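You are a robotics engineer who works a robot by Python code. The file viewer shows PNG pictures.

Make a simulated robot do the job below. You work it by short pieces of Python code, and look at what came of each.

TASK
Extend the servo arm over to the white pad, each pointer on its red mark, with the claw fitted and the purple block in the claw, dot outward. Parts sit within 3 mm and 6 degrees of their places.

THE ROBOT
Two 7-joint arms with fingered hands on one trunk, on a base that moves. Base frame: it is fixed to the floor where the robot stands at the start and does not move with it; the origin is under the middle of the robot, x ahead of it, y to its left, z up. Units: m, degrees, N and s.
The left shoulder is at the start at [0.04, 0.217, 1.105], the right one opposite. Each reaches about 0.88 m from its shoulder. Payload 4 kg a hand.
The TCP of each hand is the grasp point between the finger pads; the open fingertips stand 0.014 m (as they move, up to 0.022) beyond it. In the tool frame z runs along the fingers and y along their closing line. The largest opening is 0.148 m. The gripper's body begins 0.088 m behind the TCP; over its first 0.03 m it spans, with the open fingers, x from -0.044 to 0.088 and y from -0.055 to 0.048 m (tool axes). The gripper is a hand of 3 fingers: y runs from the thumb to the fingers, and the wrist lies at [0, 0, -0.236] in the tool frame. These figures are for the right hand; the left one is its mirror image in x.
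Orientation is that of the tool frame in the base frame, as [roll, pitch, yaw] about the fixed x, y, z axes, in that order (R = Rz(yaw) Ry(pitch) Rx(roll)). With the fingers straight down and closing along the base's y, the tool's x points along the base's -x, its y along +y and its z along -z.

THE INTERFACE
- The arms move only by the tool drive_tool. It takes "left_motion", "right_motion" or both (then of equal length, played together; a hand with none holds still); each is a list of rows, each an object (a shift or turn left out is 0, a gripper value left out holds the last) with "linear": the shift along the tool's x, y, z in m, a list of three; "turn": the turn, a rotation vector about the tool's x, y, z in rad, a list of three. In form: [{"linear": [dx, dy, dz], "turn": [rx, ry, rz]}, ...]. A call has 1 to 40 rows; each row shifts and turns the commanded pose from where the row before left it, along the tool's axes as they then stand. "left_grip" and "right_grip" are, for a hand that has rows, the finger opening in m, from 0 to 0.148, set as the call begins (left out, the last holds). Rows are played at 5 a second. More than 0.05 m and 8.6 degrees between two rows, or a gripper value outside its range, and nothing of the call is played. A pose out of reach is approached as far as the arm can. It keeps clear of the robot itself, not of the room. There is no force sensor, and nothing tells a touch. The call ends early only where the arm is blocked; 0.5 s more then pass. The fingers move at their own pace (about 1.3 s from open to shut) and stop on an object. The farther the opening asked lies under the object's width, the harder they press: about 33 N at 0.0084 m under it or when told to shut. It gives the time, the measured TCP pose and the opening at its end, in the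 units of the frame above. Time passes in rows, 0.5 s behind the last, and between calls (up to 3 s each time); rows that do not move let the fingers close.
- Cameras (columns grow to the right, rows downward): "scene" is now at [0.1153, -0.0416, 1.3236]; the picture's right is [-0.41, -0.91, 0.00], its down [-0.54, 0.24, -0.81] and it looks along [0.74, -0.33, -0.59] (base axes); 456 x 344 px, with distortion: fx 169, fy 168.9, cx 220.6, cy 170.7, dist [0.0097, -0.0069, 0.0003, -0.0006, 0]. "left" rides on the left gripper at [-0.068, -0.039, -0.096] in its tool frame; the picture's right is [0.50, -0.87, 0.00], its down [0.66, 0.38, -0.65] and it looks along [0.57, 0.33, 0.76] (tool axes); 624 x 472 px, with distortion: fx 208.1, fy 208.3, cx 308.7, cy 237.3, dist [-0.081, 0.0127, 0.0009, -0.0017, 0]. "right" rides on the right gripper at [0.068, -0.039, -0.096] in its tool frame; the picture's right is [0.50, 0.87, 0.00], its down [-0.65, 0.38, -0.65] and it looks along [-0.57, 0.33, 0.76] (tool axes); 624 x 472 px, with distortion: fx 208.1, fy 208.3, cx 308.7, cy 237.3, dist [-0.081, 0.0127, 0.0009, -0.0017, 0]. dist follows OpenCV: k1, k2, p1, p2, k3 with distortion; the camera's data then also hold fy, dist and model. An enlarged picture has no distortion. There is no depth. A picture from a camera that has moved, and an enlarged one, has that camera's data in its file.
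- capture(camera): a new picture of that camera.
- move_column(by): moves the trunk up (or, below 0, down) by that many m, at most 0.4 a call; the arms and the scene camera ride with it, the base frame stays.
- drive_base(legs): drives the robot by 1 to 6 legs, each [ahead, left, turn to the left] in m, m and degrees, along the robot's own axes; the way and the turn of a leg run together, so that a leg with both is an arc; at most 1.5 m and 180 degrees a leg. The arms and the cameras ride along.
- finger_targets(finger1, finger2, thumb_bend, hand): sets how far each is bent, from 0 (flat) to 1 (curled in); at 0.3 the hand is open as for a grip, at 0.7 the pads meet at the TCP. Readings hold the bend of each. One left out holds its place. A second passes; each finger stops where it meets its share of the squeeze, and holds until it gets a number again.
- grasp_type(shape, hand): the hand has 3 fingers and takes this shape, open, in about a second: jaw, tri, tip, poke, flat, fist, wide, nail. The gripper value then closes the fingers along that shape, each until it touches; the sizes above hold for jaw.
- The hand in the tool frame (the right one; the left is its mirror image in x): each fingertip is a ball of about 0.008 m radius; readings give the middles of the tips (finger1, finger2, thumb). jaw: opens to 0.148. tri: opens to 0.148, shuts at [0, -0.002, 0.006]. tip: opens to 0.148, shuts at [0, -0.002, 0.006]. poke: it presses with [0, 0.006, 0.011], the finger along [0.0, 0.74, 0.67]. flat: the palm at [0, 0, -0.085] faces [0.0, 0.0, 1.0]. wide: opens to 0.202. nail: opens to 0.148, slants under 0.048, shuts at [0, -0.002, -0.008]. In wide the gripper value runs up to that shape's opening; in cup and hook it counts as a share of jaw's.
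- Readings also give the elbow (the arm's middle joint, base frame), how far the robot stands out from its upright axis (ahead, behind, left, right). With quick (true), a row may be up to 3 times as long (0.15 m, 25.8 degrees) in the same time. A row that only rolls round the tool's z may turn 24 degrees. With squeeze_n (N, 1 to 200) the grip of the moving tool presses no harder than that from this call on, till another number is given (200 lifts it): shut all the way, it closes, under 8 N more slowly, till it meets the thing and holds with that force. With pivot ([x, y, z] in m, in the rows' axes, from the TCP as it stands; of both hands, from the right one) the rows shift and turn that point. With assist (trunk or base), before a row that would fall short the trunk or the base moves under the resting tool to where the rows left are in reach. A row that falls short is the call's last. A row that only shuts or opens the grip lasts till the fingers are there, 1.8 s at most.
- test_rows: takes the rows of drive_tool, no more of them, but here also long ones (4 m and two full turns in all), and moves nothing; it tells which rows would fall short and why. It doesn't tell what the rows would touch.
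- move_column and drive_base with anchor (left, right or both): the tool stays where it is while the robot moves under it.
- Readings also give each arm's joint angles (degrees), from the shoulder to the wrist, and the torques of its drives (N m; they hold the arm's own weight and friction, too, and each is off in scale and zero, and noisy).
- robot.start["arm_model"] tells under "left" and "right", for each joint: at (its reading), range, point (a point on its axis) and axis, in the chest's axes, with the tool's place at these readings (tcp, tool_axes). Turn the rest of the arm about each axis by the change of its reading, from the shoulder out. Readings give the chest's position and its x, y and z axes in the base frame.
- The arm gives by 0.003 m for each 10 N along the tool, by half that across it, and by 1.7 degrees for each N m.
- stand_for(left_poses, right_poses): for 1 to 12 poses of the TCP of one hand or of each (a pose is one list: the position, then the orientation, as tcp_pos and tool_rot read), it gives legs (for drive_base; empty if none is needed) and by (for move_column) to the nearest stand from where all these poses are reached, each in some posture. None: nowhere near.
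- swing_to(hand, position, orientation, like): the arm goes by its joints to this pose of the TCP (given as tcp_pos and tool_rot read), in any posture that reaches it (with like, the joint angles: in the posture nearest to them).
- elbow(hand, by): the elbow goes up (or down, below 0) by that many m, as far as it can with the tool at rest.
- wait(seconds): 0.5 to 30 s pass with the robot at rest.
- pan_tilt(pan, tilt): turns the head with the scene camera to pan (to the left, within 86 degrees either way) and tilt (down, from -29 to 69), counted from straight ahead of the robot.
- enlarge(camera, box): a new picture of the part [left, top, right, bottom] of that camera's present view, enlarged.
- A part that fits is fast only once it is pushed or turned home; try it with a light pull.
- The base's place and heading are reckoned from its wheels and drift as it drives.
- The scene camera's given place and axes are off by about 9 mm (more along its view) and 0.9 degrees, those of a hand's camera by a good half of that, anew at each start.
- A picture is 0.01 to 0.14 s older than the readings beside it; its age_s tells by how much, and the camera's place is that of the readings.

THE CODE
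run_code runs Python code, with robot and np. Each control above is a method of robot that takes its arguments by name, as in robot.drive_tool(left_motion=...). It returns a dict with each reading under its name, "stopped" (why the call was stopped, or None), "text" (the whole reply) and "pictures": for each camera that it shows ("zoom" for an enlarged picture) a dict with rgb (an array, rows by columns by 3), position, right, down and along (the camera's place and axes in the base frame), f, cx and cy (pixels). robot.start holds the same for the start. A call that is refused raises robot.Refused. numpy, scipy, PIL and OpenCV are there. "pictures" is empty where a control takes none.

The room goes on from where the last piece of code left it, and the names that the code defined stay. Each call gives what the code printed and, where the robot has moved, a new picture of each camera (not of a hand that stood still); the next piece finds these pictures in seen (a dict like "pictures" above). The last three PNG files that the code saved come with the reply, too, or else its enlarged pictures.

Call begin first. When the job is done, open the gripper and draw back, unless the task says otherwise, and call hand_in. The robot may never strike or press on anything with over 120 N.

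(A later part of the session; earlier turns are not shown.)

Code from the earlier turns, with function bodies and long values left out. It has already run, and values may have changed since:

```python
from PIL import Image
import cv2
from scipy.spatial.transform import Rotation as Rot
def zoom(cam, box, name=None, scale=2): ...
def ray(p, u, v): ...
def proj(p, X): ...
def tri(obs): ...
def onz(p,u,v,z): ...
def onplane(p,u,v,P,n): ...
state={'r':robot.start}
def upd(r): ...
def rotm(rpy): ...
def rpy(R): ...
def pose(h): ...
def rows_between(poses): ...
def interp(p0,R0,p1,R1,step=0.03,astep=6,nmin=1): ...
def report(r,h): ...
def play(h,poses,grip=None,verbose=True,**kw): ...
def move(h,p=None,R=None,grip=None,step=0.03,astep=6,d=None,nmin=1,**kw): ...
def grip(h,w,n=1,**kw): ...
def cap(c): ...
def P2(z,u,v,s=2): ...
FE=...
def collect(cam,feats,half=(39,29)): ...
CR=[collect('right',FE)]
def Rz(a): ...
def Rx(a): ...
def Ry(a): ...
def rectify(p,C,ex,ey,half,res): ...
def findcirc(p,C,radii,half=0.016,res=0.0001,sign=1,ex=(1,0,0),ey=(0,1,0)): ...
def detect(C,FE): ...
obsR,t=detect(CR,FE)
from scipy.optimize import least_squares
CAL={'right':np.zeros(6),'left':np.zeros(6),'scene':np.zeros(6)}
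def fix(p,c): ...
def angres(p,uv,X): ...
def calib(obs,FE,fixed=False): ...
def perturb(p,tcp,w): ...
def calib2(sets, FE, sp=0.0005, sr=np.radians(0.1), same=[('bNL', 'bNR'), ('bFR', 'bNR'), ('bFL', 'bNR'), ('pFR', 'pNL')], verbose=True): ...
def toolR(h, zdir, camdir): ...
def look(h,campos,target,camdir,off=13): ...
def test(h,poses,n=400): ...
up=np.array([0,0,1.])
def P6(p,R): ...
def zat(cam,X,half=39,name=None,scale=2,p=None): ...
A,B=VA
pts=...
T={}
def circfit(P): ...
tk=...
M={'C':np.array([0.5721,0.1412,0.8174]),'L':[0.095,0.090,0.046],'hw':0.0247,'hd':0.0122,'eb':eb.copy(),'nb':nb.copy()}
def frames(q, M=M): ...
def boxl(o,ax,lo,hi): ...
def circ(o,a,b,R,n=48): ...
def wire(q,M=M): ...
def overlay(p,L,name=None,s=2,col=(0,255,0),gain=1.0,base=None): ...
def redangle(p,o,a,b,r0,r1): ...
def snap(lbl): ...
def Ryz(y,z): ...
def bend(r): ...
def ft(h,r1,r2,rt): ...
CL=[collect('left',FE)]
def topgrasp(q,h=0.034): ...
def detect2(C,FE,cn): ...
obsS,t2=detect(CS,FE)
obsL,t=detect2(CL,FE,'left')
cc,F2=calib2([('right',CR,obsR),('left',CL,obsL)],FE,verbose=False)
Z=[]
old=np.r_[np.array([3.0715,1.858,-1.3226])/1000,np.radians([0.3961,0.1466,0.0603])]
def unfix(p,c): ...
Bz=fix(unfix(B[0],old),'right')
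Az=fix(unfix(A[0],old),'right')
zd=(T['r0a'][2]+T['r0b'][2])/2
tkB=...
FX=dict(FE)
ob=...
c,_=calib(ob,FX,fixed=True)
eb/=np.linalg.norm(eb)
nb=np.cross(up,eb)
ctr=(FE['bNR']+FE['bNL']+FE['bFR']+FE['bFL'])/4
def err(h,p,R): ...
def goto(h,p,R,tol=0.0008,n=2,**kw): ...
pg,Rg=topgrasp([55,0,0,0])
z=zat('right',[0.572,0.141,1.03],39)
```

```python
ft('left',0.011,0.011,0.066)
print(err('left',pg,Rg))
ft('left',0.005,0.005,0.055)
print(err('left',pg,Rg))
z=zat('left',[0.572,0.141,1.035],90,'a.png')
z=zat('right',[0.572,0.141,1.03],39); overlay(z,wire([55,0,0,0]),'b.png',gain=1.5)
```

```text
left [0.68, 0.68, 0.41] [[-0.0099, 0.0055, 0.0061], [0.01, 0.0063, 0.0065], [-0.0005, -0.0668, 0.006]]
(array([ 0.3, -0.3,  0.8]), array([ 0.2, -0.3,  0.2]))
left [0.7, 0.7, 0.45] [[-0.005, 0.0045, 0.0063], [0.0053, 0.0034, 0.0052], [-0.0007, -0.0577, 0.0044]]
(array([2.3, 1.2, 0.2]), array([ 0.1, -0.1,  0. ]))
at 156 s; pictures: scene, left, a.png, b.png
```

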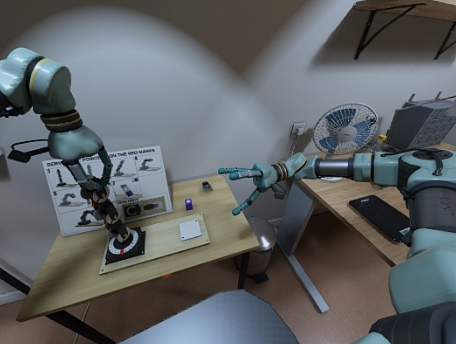

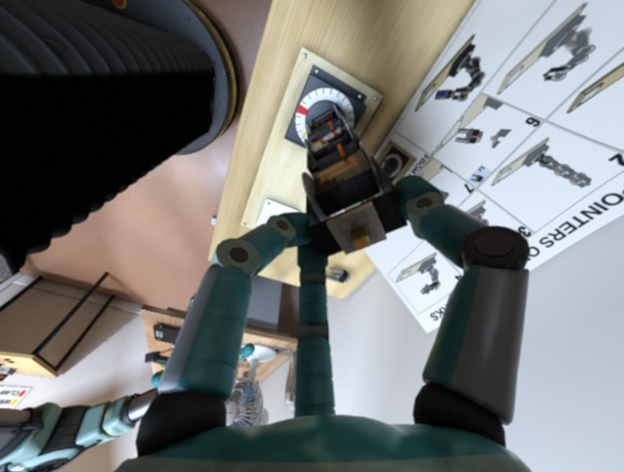

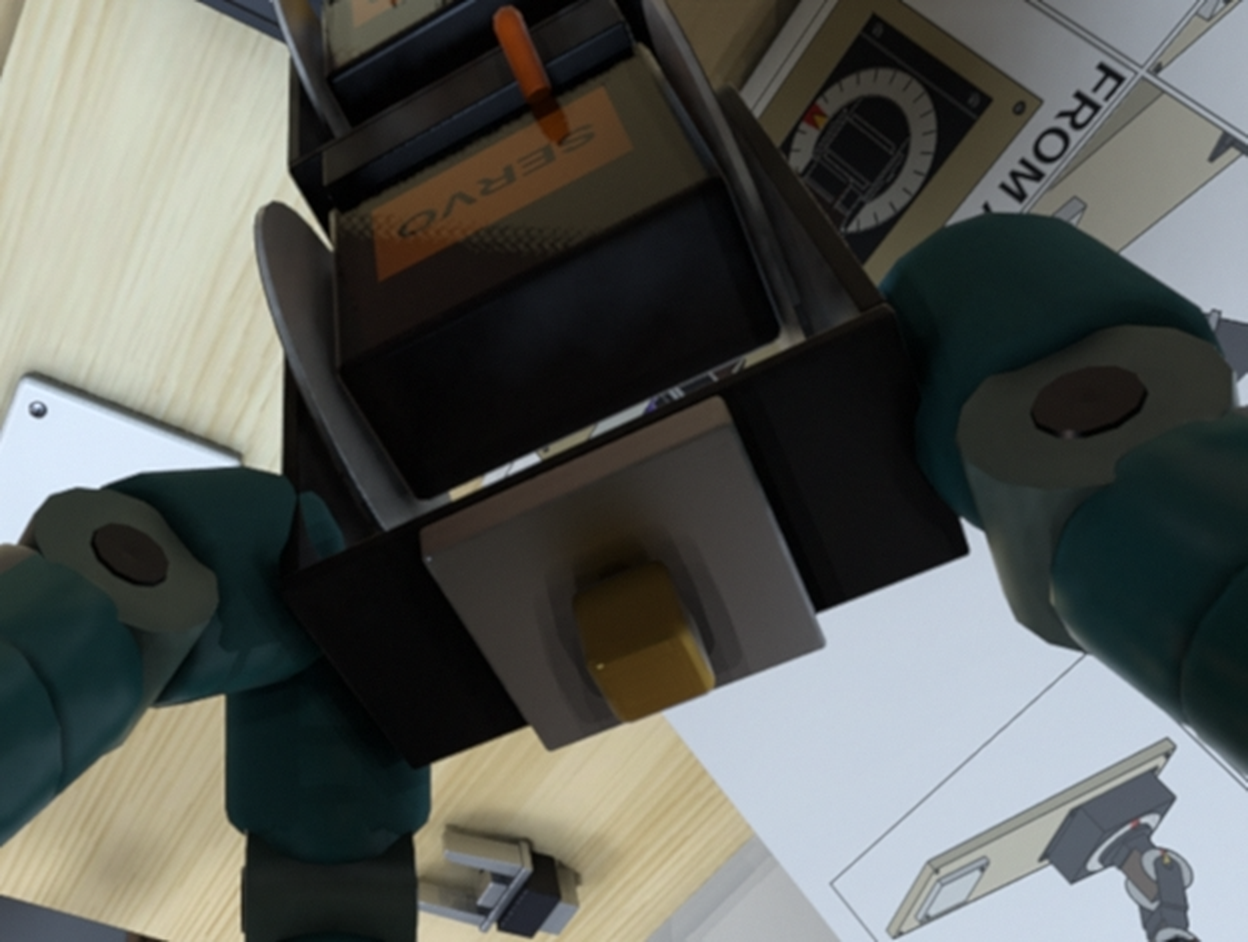

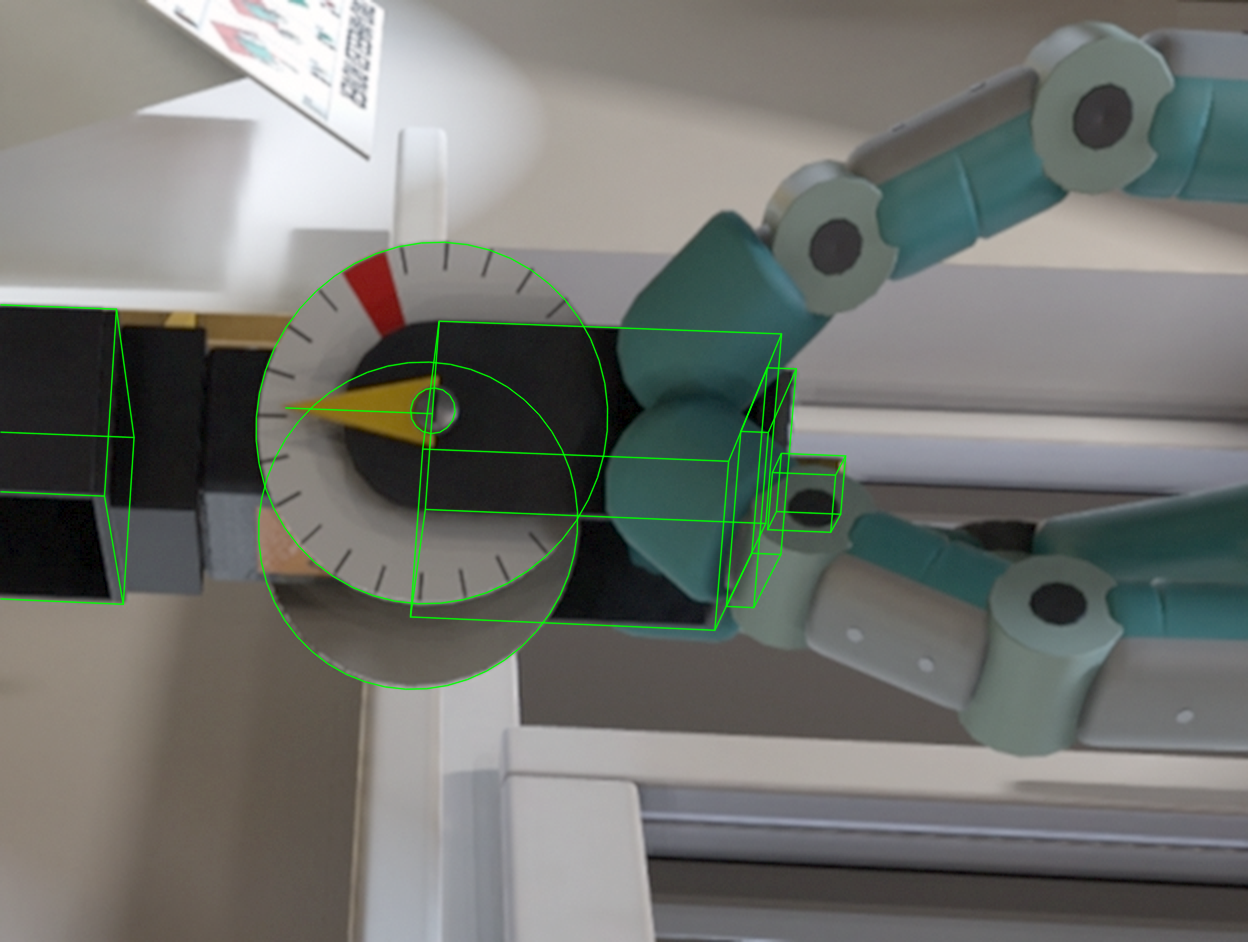

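```python
def rotabout(p,R,P,axis,deg):
    Q=Rot.from_rotvec(np.radians(deg)*np.array(axis)/np.linalg.norm(axis)).as_matrix(); return P+Q@(p-P),Q@R
def arc(h,P,axis,deg,astep=2.5,**kw):
    p0,R0=pose(h); n=int(np.ceil(abs(deg)/astep))
    return play(h,[rotabout(p0,R0,np.array(P),axis,deg*i/n) for i in range(1,n+1)],**kw)
r=arc('left',M['C'],up,-20)
print(r['left_fingertips'],err('left',*topgrasp([35,0,0,0])))
z=zat('scene',[0.572,0.141,0.83],32); overlay(z,wire([35,0,0,0]),'a.png',gain=1.5)
z=zat('right',[0.572,0.141,0.92],110); overlay(z,wire([35,0,0,0]),'b.png',gain=1.5)
```

```text
left t 158.4 stopped None pos [0.5484, 0.1277, 1.0425] rot [-179.8, 0.1, -60.2] w 0.0469
[[-0.005, 0.0045, 0.0063], [0.0053, 0.0034, 0.0052], [0.0005, -0.0573, 0.0062]] (array([1.7, 0.2, 0.1]), array([ 0.2, -0.1,  0.8]))
at 158 s; pictures: scene, left, a.png, b.png
```

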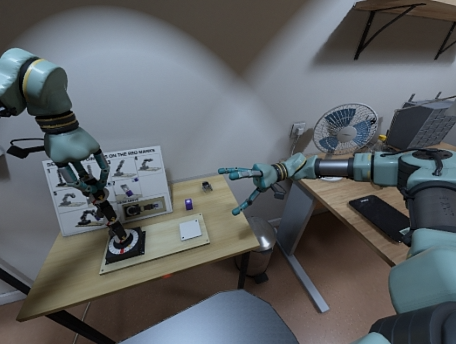

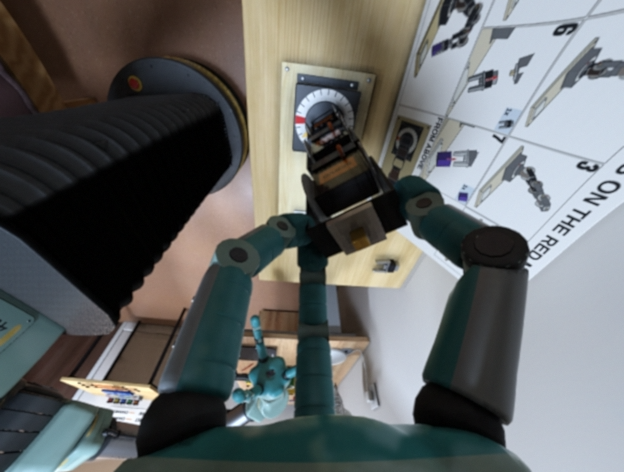

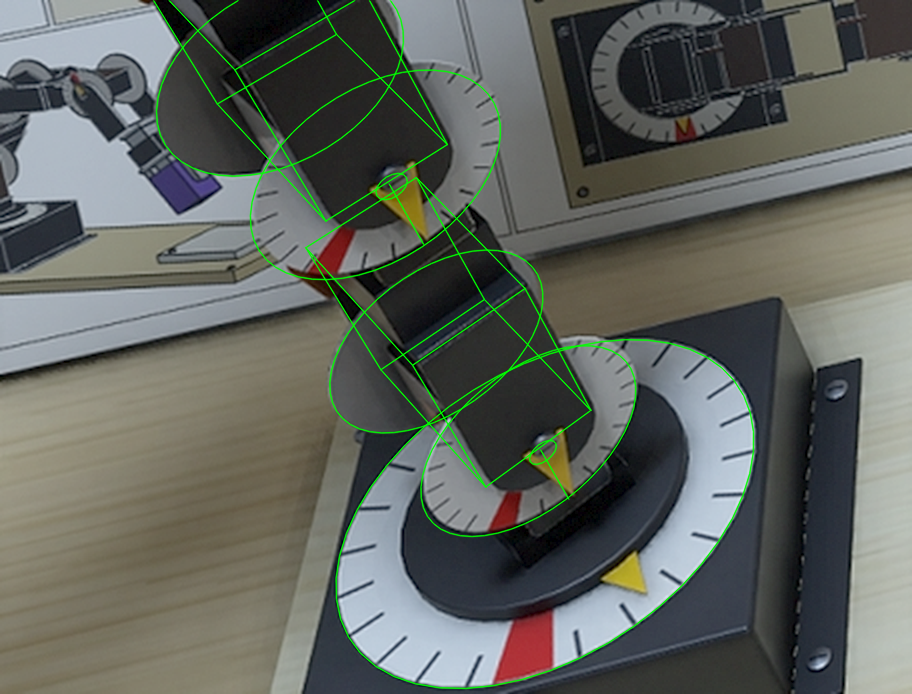

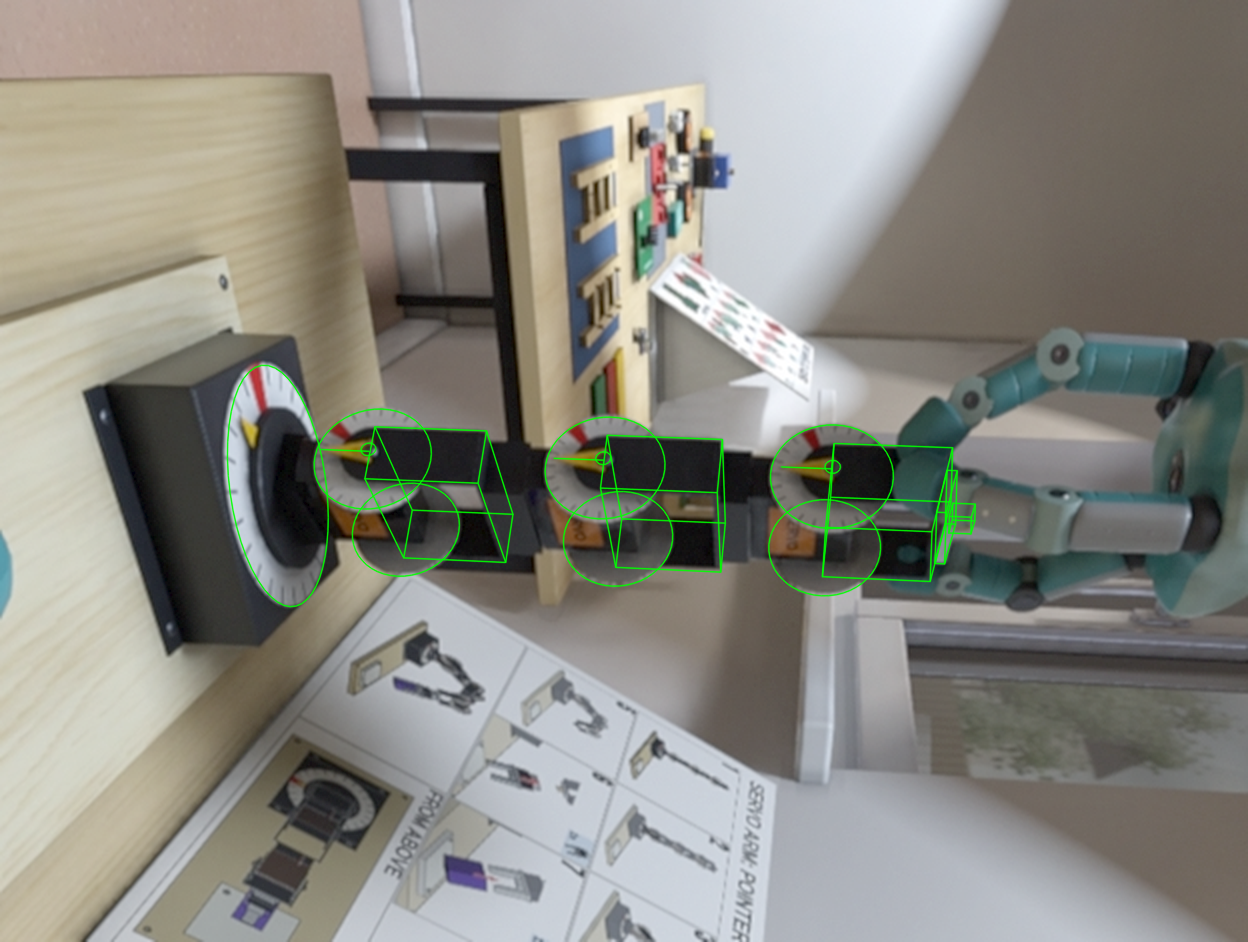

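```python
def ptr_tris(q,M=M):
    n=Rz(q[0])@M['nb']; e=Rz(q[0])@M['eb']; c=np.array([M['C'][0],M['C'][1],0.7718])
    out=[np.array([c-n*0.0425,c-n*0.0305+e*0.0052,c-n*0.0305-e*0.0052])]
    for o,u,v,n in frames(q,M):
        b=o-n*0.0257; out.append(np.array([b-u*0.0202,b+v*0.0047,b-v*0.0047]))
    return out
def yellow(rgb):
    hsv=cv2.cvtColor(rgb,cv2.COLOR_RGB2HSV)
    return ((hsv[...,0]>=15)&(hsv[...,0]<=32)&(hsv[...,1]>150)&(hsv[...,2]>45)).astype(np.uint8)
def measure(cam,q0,which=(0,1,2,3),name='a.png',half=None,free=True,verbose=True):
    p=cap(cam); obs=[]; tiles=[]
    for i in which:
        X=ptr_tris(q0)[i]; uv=proj(fix(p,cam),X.mean(0))[0]; H,W=p['rgb'].shape[:2]
        if not(5<uv[0]<W-5 and 5<uv[1]<H-5) or (X.mean(0)-p['position'])@p['along']<0.02: continue
        z=zat(cam,X.mean(0),half or (28 if cam=='scene' else 45),p=p)
        m=yellow(z['rgb']); n,lab,st,ce=cv2.connectedComponentsWithStats(m)
        pv=proj(z,X); A0=abs(cv2.contourArea(pv.astype(np.float32)))
        c=[(np.linalg.norm(ce[j]-pv.mean(0)),j) for j in range(1,n) if 0.45*A0<st[j,4]<1.8*A0]
        if not c or min(c)[0]>4*np.sqrt(A0):
            tiles.append((z,None)); continue
        pts_=np.argwhere(lab==min(c)[1])[:,::-1].astype(np.float32)
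        tr=cv2.minEnclosingTriangle(cv2.convexHull(pts_))[1].reshape(3,2)
        import itertools
        tr=min((tr[list(pm)] for pm in itertools.permutations(range(3))),key=lambda t:((t-t.mean(0)-(pv-pv.mean(0)))**2).sum())
        obs.append((i,z,tr)); tiles.append((z,tr))
    def f(x):
        tr_=ptr_tris(x[:4]); out=[]
        for i,z,tr in obs:
            d=np.linalg.norm(tr_[i][0]-z['position'])/z['f']
            e=(proj(z,tr_[i]+x[4:7])-tr)*d/0.0003
            out+= [e[0]*0.7,(e[1]+e[2])/2]
        out.append(x[4:7]/(0.0008 if free else 1e-5)); out.append((x[:4]-q0)/20)
        return np.concatenate(out)
    s=least_squares(f,np.r_[q0,0,0,0].astype(float),x_scale=[1,1,1,1,.001,.001,.001],loss='soft_l1')
    q=s.x[:4]
    if verbose: print(cam,'q',np.round(q,1),'shift',np.round(s.x[4:]*1000,1),'seen',[o[0] for o in obs],'res',np.round(np.sqrt(np.mean(s.fun[:-7]**2))*0.3,2) if obs else None)
    ims=[]
    for z,tr in tiles:
        im=overlay(z,[np.vstack([t,t[:1]])+s.x[4:7] for t in ptr_tris(q)],s=1,gain=1.3)
        if tr is not None:
            for a in tr: cv2.circle(im,(int(a[0]),int(a[1])),3,(0,0,255),1)
        ims.append(cv2.resize(im,(624,471)))
    while len(ims)<4: ims.append(np.zeros((471,624,3),np.uint8))
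    if name: Image.fromarray(np.vstack([np.hstack(ims[:2]),np.hstack(ims[2:])])).save(name)
    return q,s.x[4:7]
q,_=measure('scene',[36,0,0,0],name=None); q,_=measure('right',[36,0,0,0],name=None)
r=arc('left',M['C'],up,-35)
print(r['left_fingertips'],err('left',*topgrasp([0,0,0,0])))
q,_=measure('scene',[1,0,0,0])
```

```text
scene q [37.2 -0.1  0.2 -0.6] shift [-0.  -0.3  0.7] seen [0, 1, 2, 3] res 0.48
right q [36.5 -0.1  0.  -0.7] shift [0.1 0.5 0.2] seen [0, 1, 2, 3] res 1.08
left t 161.7 stopped None pos [0.5446, 0.1425, 1.0428] rot [-179.9, 0.0, -95.9] w 0.0487
[[-0.0062, 0.0041, 0.0059], [0.0067, 0.0052, 0.0062], [0.0002, -0.0574, 0.0054]] (array([ 1.3, -1.8,  0.4]), array([-0. , -0.1,  0.1]))
scene q [8.  0.  0.7 0.3] shift [ 0.1 -0.2 -0.2] seen [0, 1, 2, 3] res 0.66
at 162 s; pictures: scene, left, a.png
```

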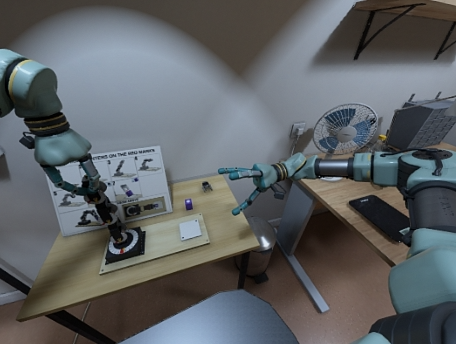

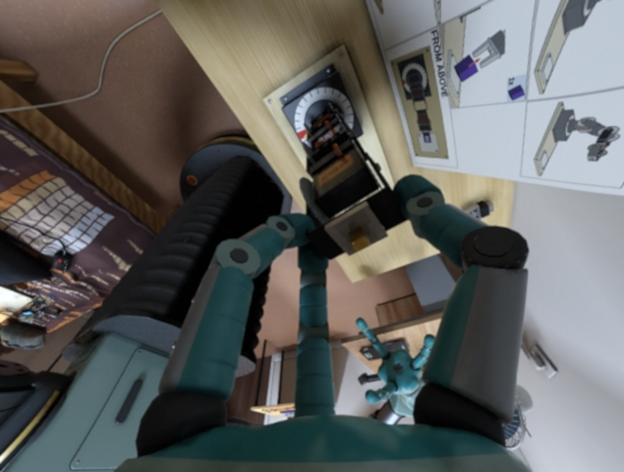

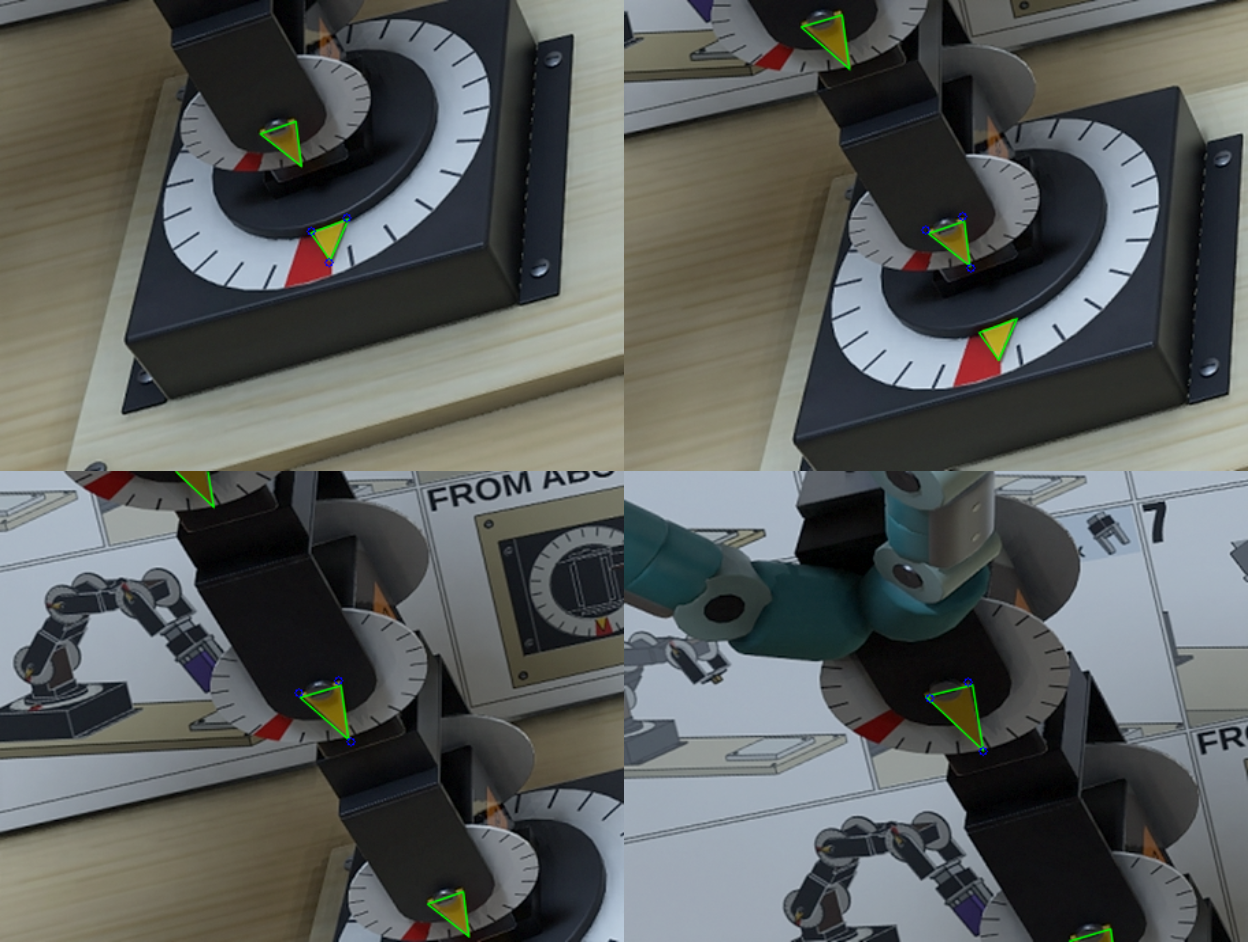

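```python
r=arc('left',M['C'],up,-7,astep=1.5)
print(r['left_fingertips'])
q,_=measure('scene',[1,0,0,0])
```

```text
left t 163.0 stopped None pos [0.5453, 0.1449, 1.0414] rot [-179.8, -0.1, -102.9] w 0.048
[[-0.0066, 0.0046, 0.0047], [0.0076, 0.0043, 0.0064], [0.0002, -0.0574, 0.0054]]
scene q [-1.2 -0.1  0.9  0.8] shift [ 0.2 -0.9 -0.4] seen [0, 1, 2, 3] res 0.55
at 163 s; pictures: scene, left, a.png
```

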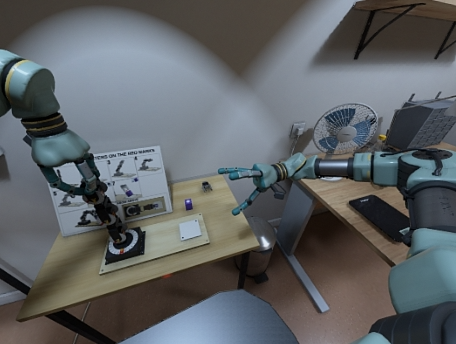

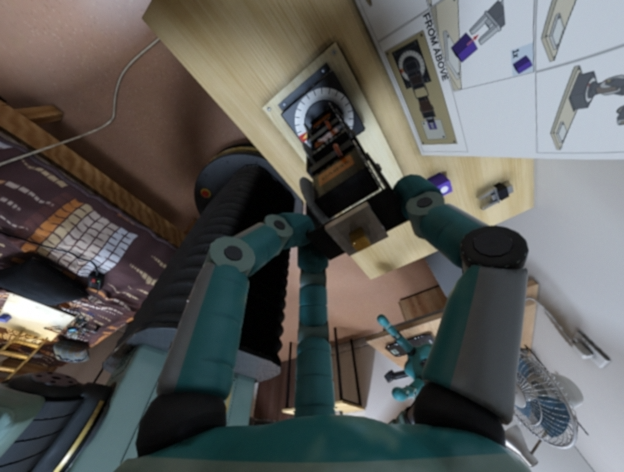

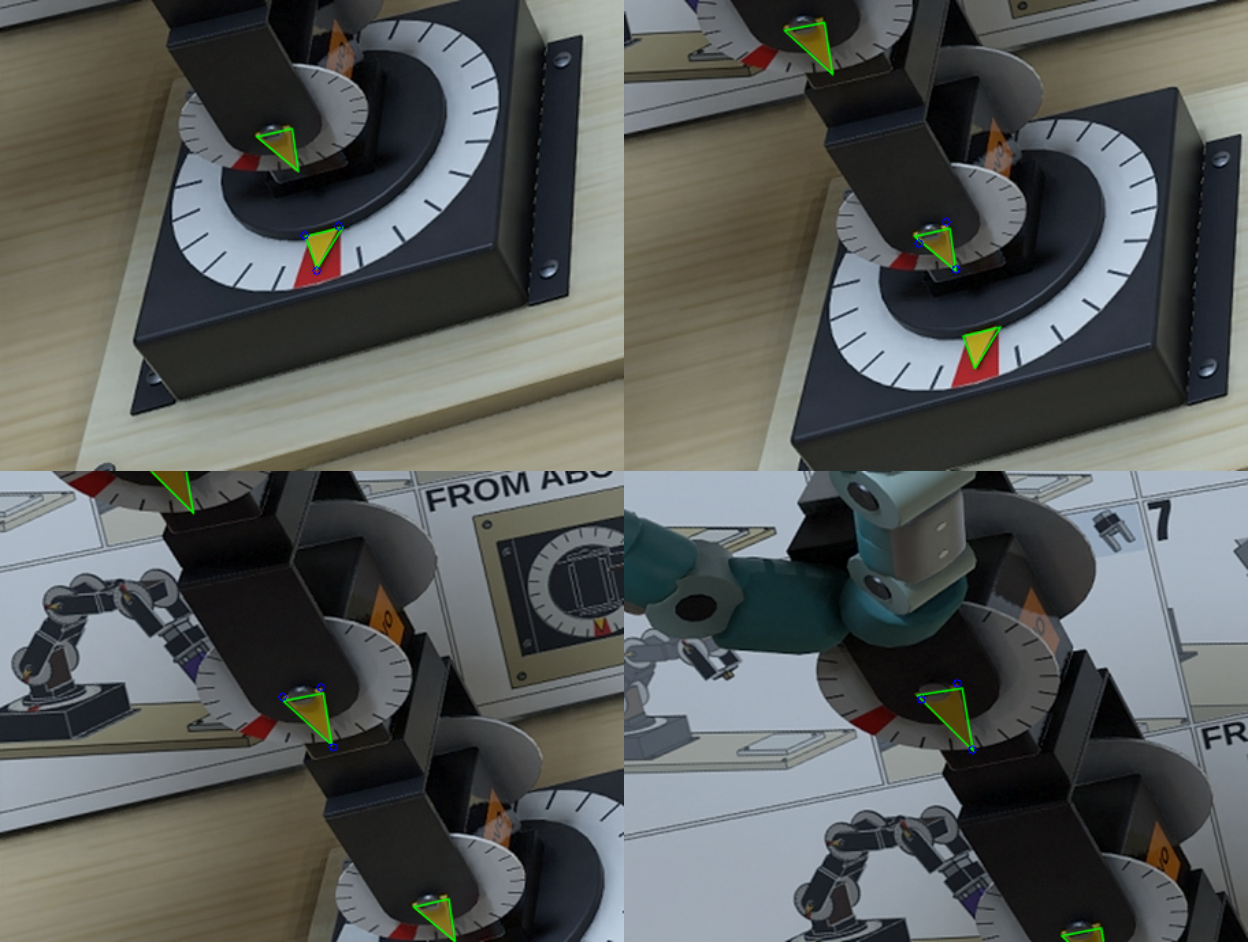

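```python
p0,R0=pose('left')
test('left',[rotabout(p0,R0,M['C'],nb,a) for a in (10,20,30,39)])
print(state['r']['left_joint torques'])
tgt=rotabout(p0,R0,M['C'],nb,15)
r=arc('left',M['C'],nb,15,astep=1.5)
print(r['left_fingertips'],err('left',*tgt),r['left_joint torques'],r['left_joint angles'])
q,_=measure('scene',[0,15,0,0])
```

```text
every row is in reach
[18.55, -1.94, 11.52, -2.09, -1.43, -0.4, -0.41]
left t 165.5 stopped None pos [0.5392, 0.0893, 1.0327] rot [178.0, 15.0, -102.6] w 0.0482
[[-0.0072, 0.0048, 0.0053], [0.0072, 0.0044, 0.0069], [0.0002, -0.0574, 0.0054]] (array([ 0. ,  2.1, -1.3]), array([0.3, 0.3, 0.6])) [18.39, -3.02, 11.54, -2.25, -0.89, -0.66, -0.48] [116.2, 11.4, -104.7, 76.0, -115.5, 124.9, 4.1]
scene q [-0.2  5.5 15.7  0.8] shift [ 0.  -0.1  0.1] seen [0, 1, 2, 3] res 0.4
at 165 s; pictures: scene, left, a.png
```

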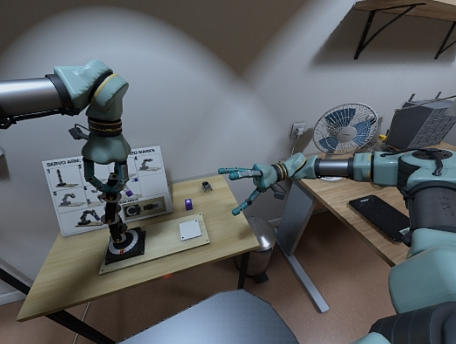

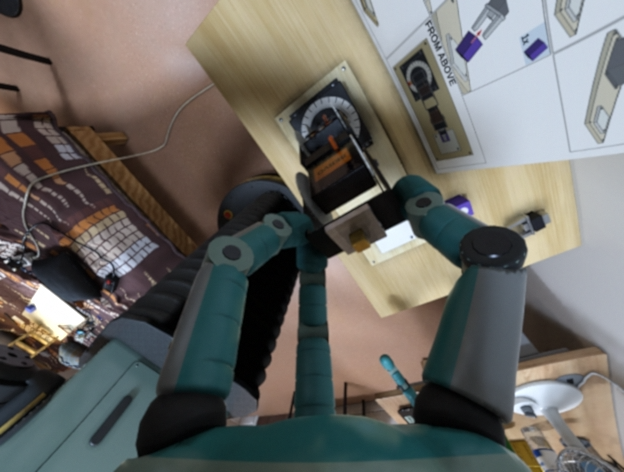

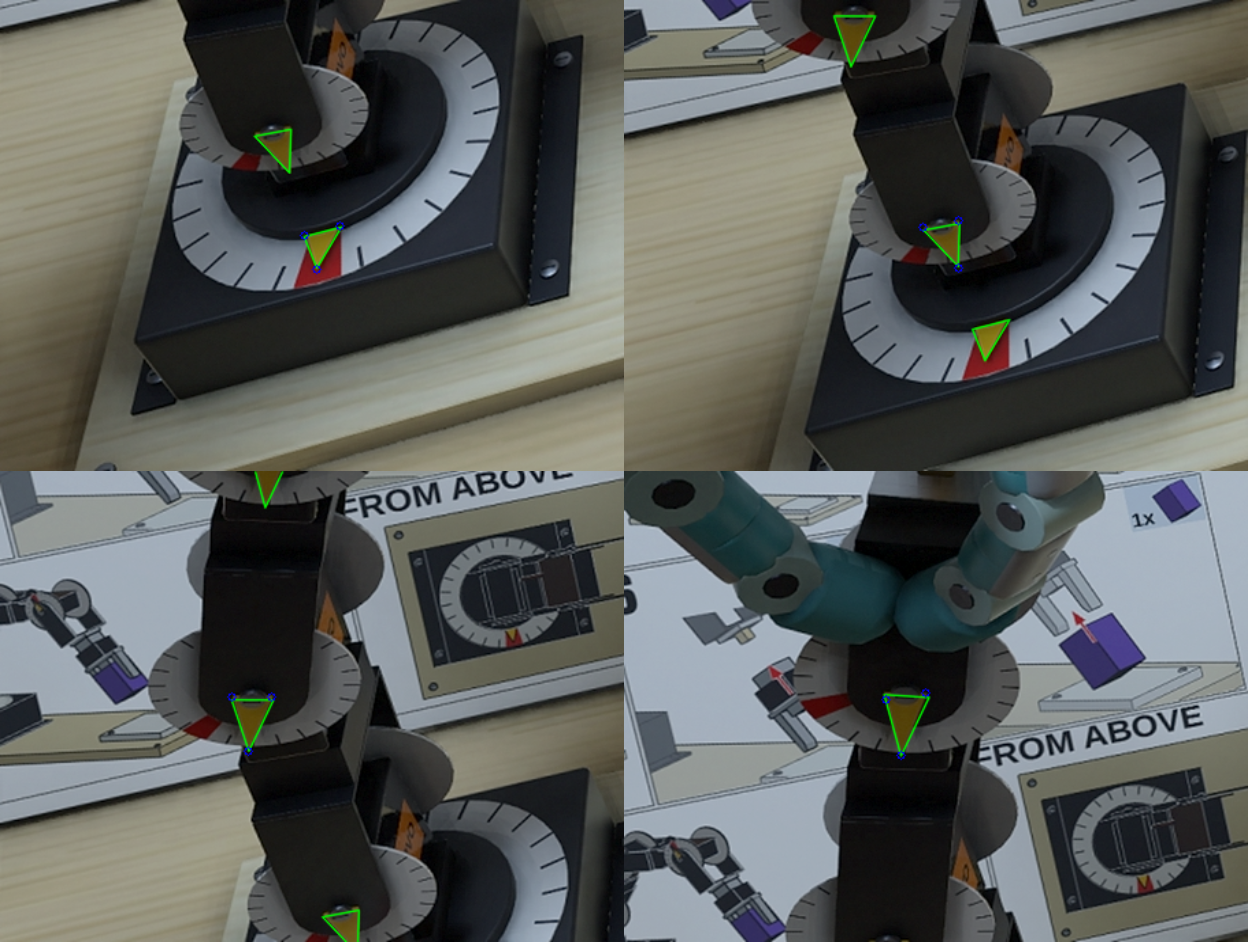

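```python
def sidegrasp(q,beta,h=0.032,yc=-0.0245,link=2):
    o,u,v,n=frames(q)[link]; b=np.radians(beta); R=Ryz(-n,-(u*np.cos(b)-v*np.sin(b)))
    return o+u*h-R@np.array([0,yc,0.006]),R
ft('left',0.028,0.028,0.072)
q,_=measure('scene',q,name=None)
path=[sidegrasp(q,b) for b in np.arange(10,57.1,4.7)]
path2=[sidegrasp([0,a,q[2],q[3]],57) for a in np.linspace(q[1],39,6)]+[sidegrasp([0,39,a,q[3]],57) for a in np.linspace(q[2],51,6)]
test('left',path+path2)
print(path[-1][0],path[-1][0]-path[-1][1][:,2]*0.236,path2[-1][0]-path2[-1][1][:,2]*0.236)
```

```text
left [0.59, 0.59, 0.37] [[-0.025, 0.0144, 0.0053], [0.0235, 0.0139, 0.0058], [-0.0001, -0.0749, 0.0066]]
scene q [-1.2  5.4 15.5 -0.7] shift [ 0.1 -0.5 -0.1] seen [0, 1, 2, 3] res 0.39
every row is in reach
[0.5412 0.0961 1.0309] [0.5589 0.2361 1.22  ] [ 0.5145 -0.1657  1.096 ]
at 166 s; pictures: scene, left, 335_zoom.png, 336_zoom.png, 337_zoom.png
```

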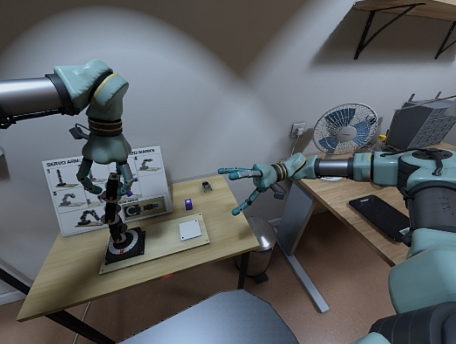

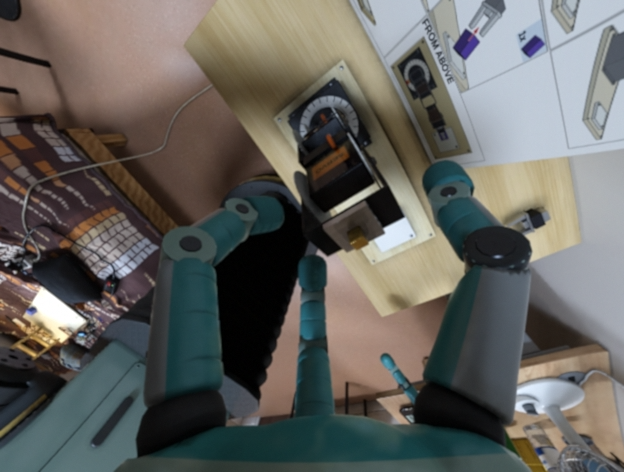

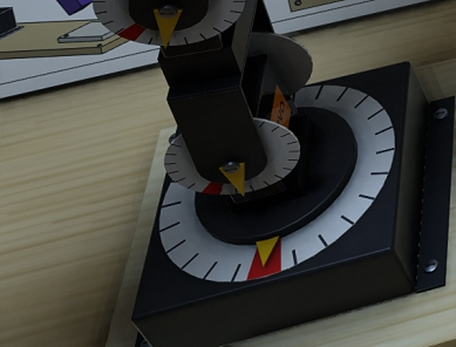

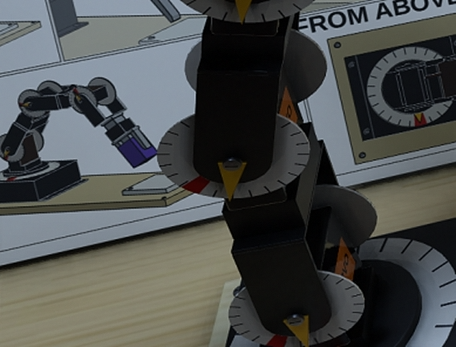

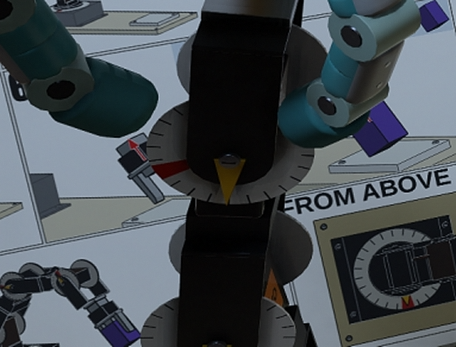

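```python
r=move('right',[0.42,-0.30,0.93])
r=play('left',path)
goto('left',*path[-1])
ft('left',0.017,0.017,0.060)
ft('left',0.006,0.006,0.047)
print(err('left',*path[-1]))
q,_=measure('scene',q)
z=zat('left',frames(q)[2][0]+frames(q)[2][1]*0.03,90,'b.png')
```

```text
right t 167.8 stopped None pos [0.4207, -0.2969, 0.9317] rot [96.6, -29.4, 170.9] w 0.1476
left t 170.6 stopped None pos [0.541, 0.0962, 1.0321] rot [-179.8, -36.5, -97.6] w 0.0779
left t 172.2 stopped None err [ 1.2 -1.2 -1.3] [ 0.3  0.  -0.2]
left [0.65, 0.65, 0.42] [[-0.0152, 0.009, 0.0056], [0.0154, 0.0096, 0.0063], [0.0008, -0.0617, 0.0065]]
left [0.69, 0.69, 0.45] [[-0.0064, 0.0068, 0.0089], [0.0059, 0.0057, 0.0072], [0.0004, -0.0539, 0.0059]]
(array([ 1.3,  0. , -0.6]), array([ 0.3,  0.1, -0.3]))
scene q [-0.7  5.5 15.8  1. ] shift [ 0.2 -0.3 -0.1] seen [0, 1, 2, 3] res 0.6
at 174 s; pictures: scene, right, left, a.png, b.png
```

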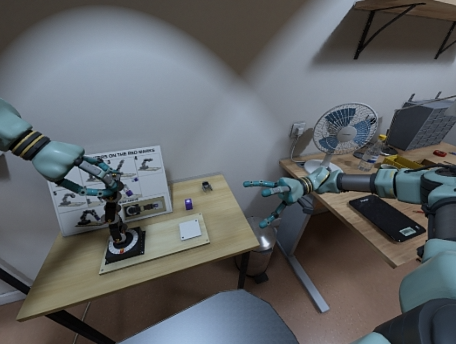

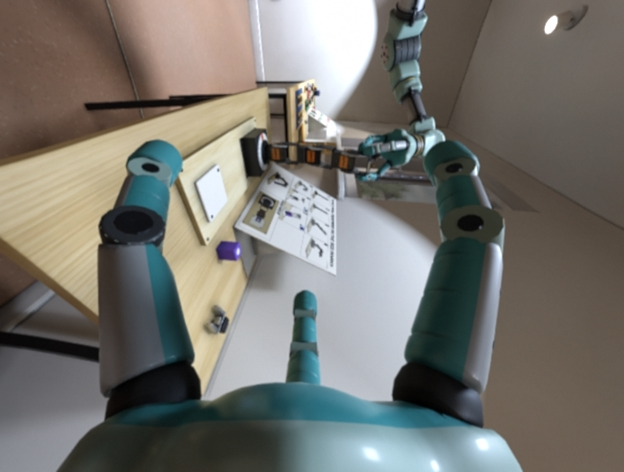

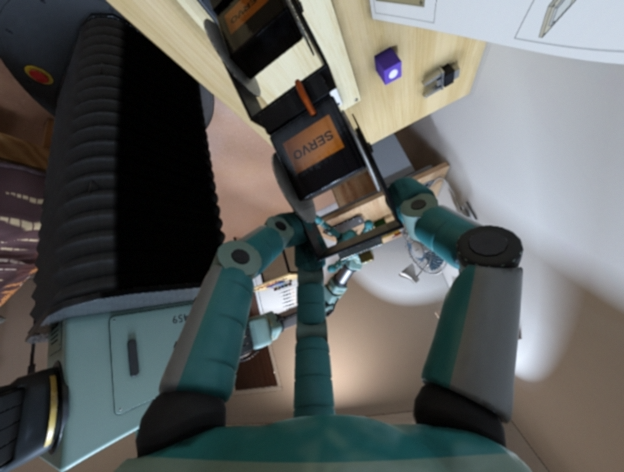

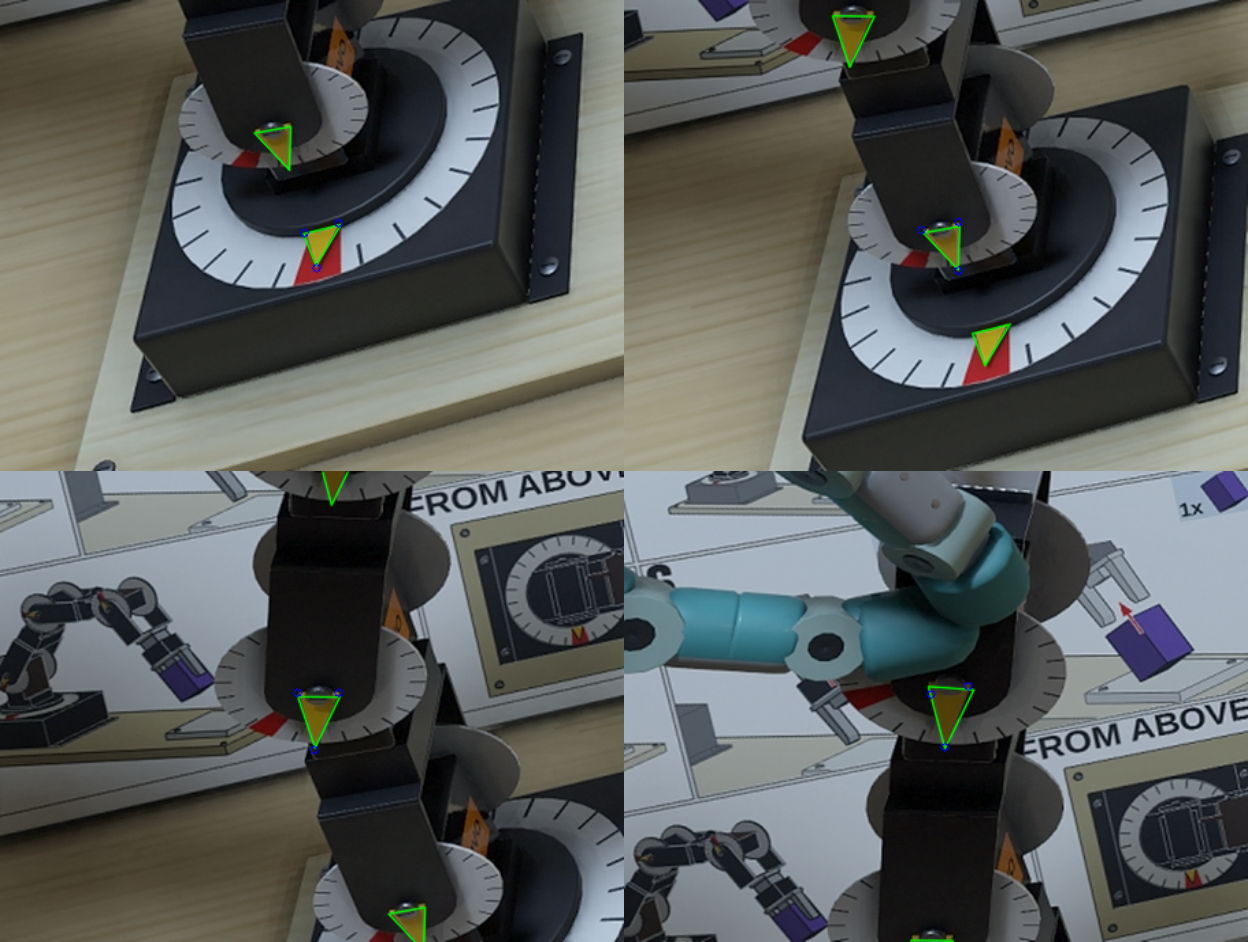

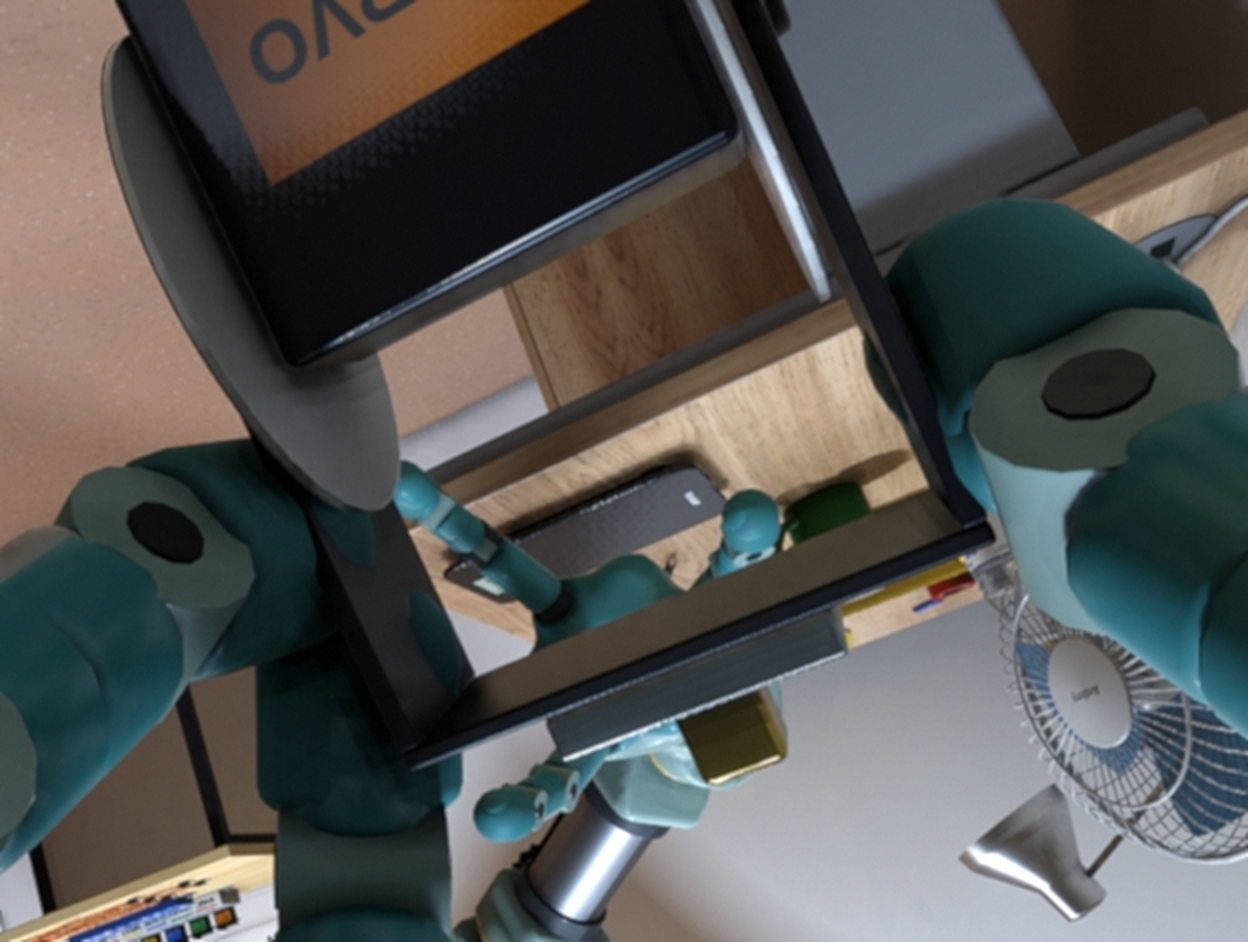

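```python
def Tlink(q,i=2):
    o,u,v,n=frames(q)[i]; return o,np.stack([u,v,n],1)
def carry(p,R,qa,qb,i=2):
    oa,Ra=Tlink(qa,i); ob,Rb=Tlink(qb,i); Q=Rb@Ra.T; return ob+Q@(p-oa),Q@R
def guide(h,qa,qb,astep=1.5,i=2):
    qa=np.array(qa,float);qb=np.array(qb,float); p0,R0=pose(h)
    n=int(max(2,np.ceil(max(np.abs(qb-qa).max(),abs((qb-qa)[1:].sum()))/astep)))
    P=[carry(p0,R0,qa,qa+(qb-qa)*k/n,i) for k in range(1,n+1)]
    r=play(h,P,verbose=False); print(h,'t',r['time_s'],r['stopped'],'err',*err(h,*P[-1]),r[h+'_fingertips']); return r
qa=np.array([-0.7,5.5,15.7,0.5])
guide('left',qa,[0,22,15.7,0.5])
q,_=measure('scene',[0,22,16,0])
```

```text
left t 176.6 None err [ 0.4  1.3 -1.3] [0.3 0.3 0.3] [[-0.008, 0.007, 0.0086], [0.0055, 0.007, 0.0069], [0.0004, -0.0539, 0.0059]]
scene q [-1.3 17.6 22.4  1.8] shift [ 0.1 -0.5 -0. ] seen [0, 1, 2, 3] res 0.68
at 177 s; pictures: scene, left, a.png
```

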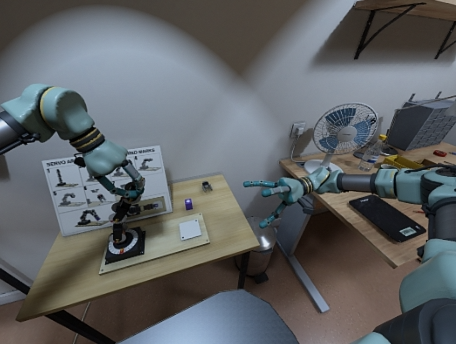

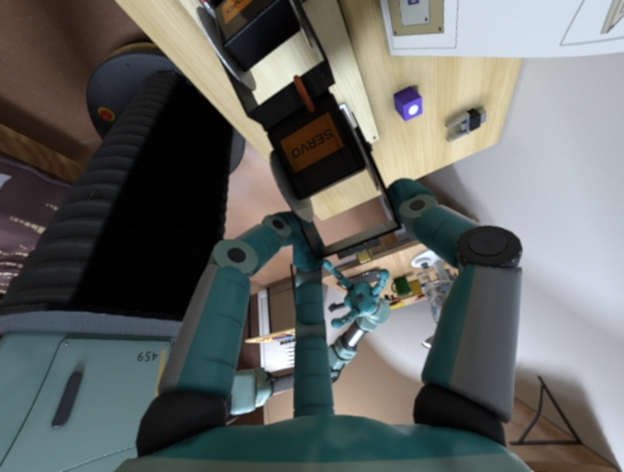

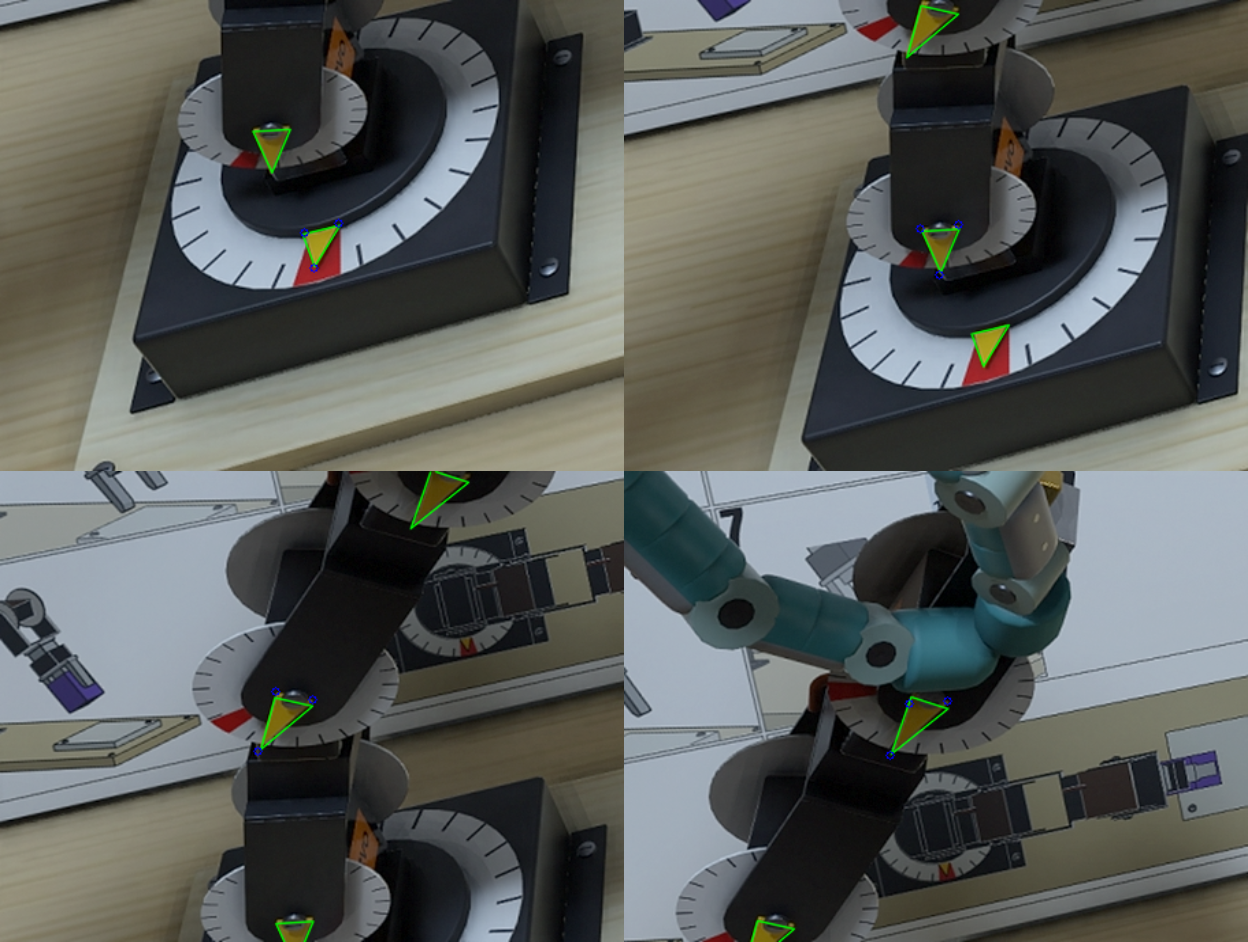

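```python
guide('left',[-1,17.6,22.4,1],[0,39,22.4,1])
q,_=measure('scene',[0,38,24,1])
```

```text
left t 180.0 None err [-0.1  1.1 -0.2] [-0.3 -0.2  0.4] [[-0.008, 0.007, 0.0086], [0.0038, 0.0069, 0.0075], [0.0, -0.0523, 0.0066]]
scene q [-0.1 37.4 22.1 -5.8] shift [-0.4  0.5  0. ] seen [0, 1, 2, 3] res 0.99
at 180 s; pictures: scene, left, a.png
```

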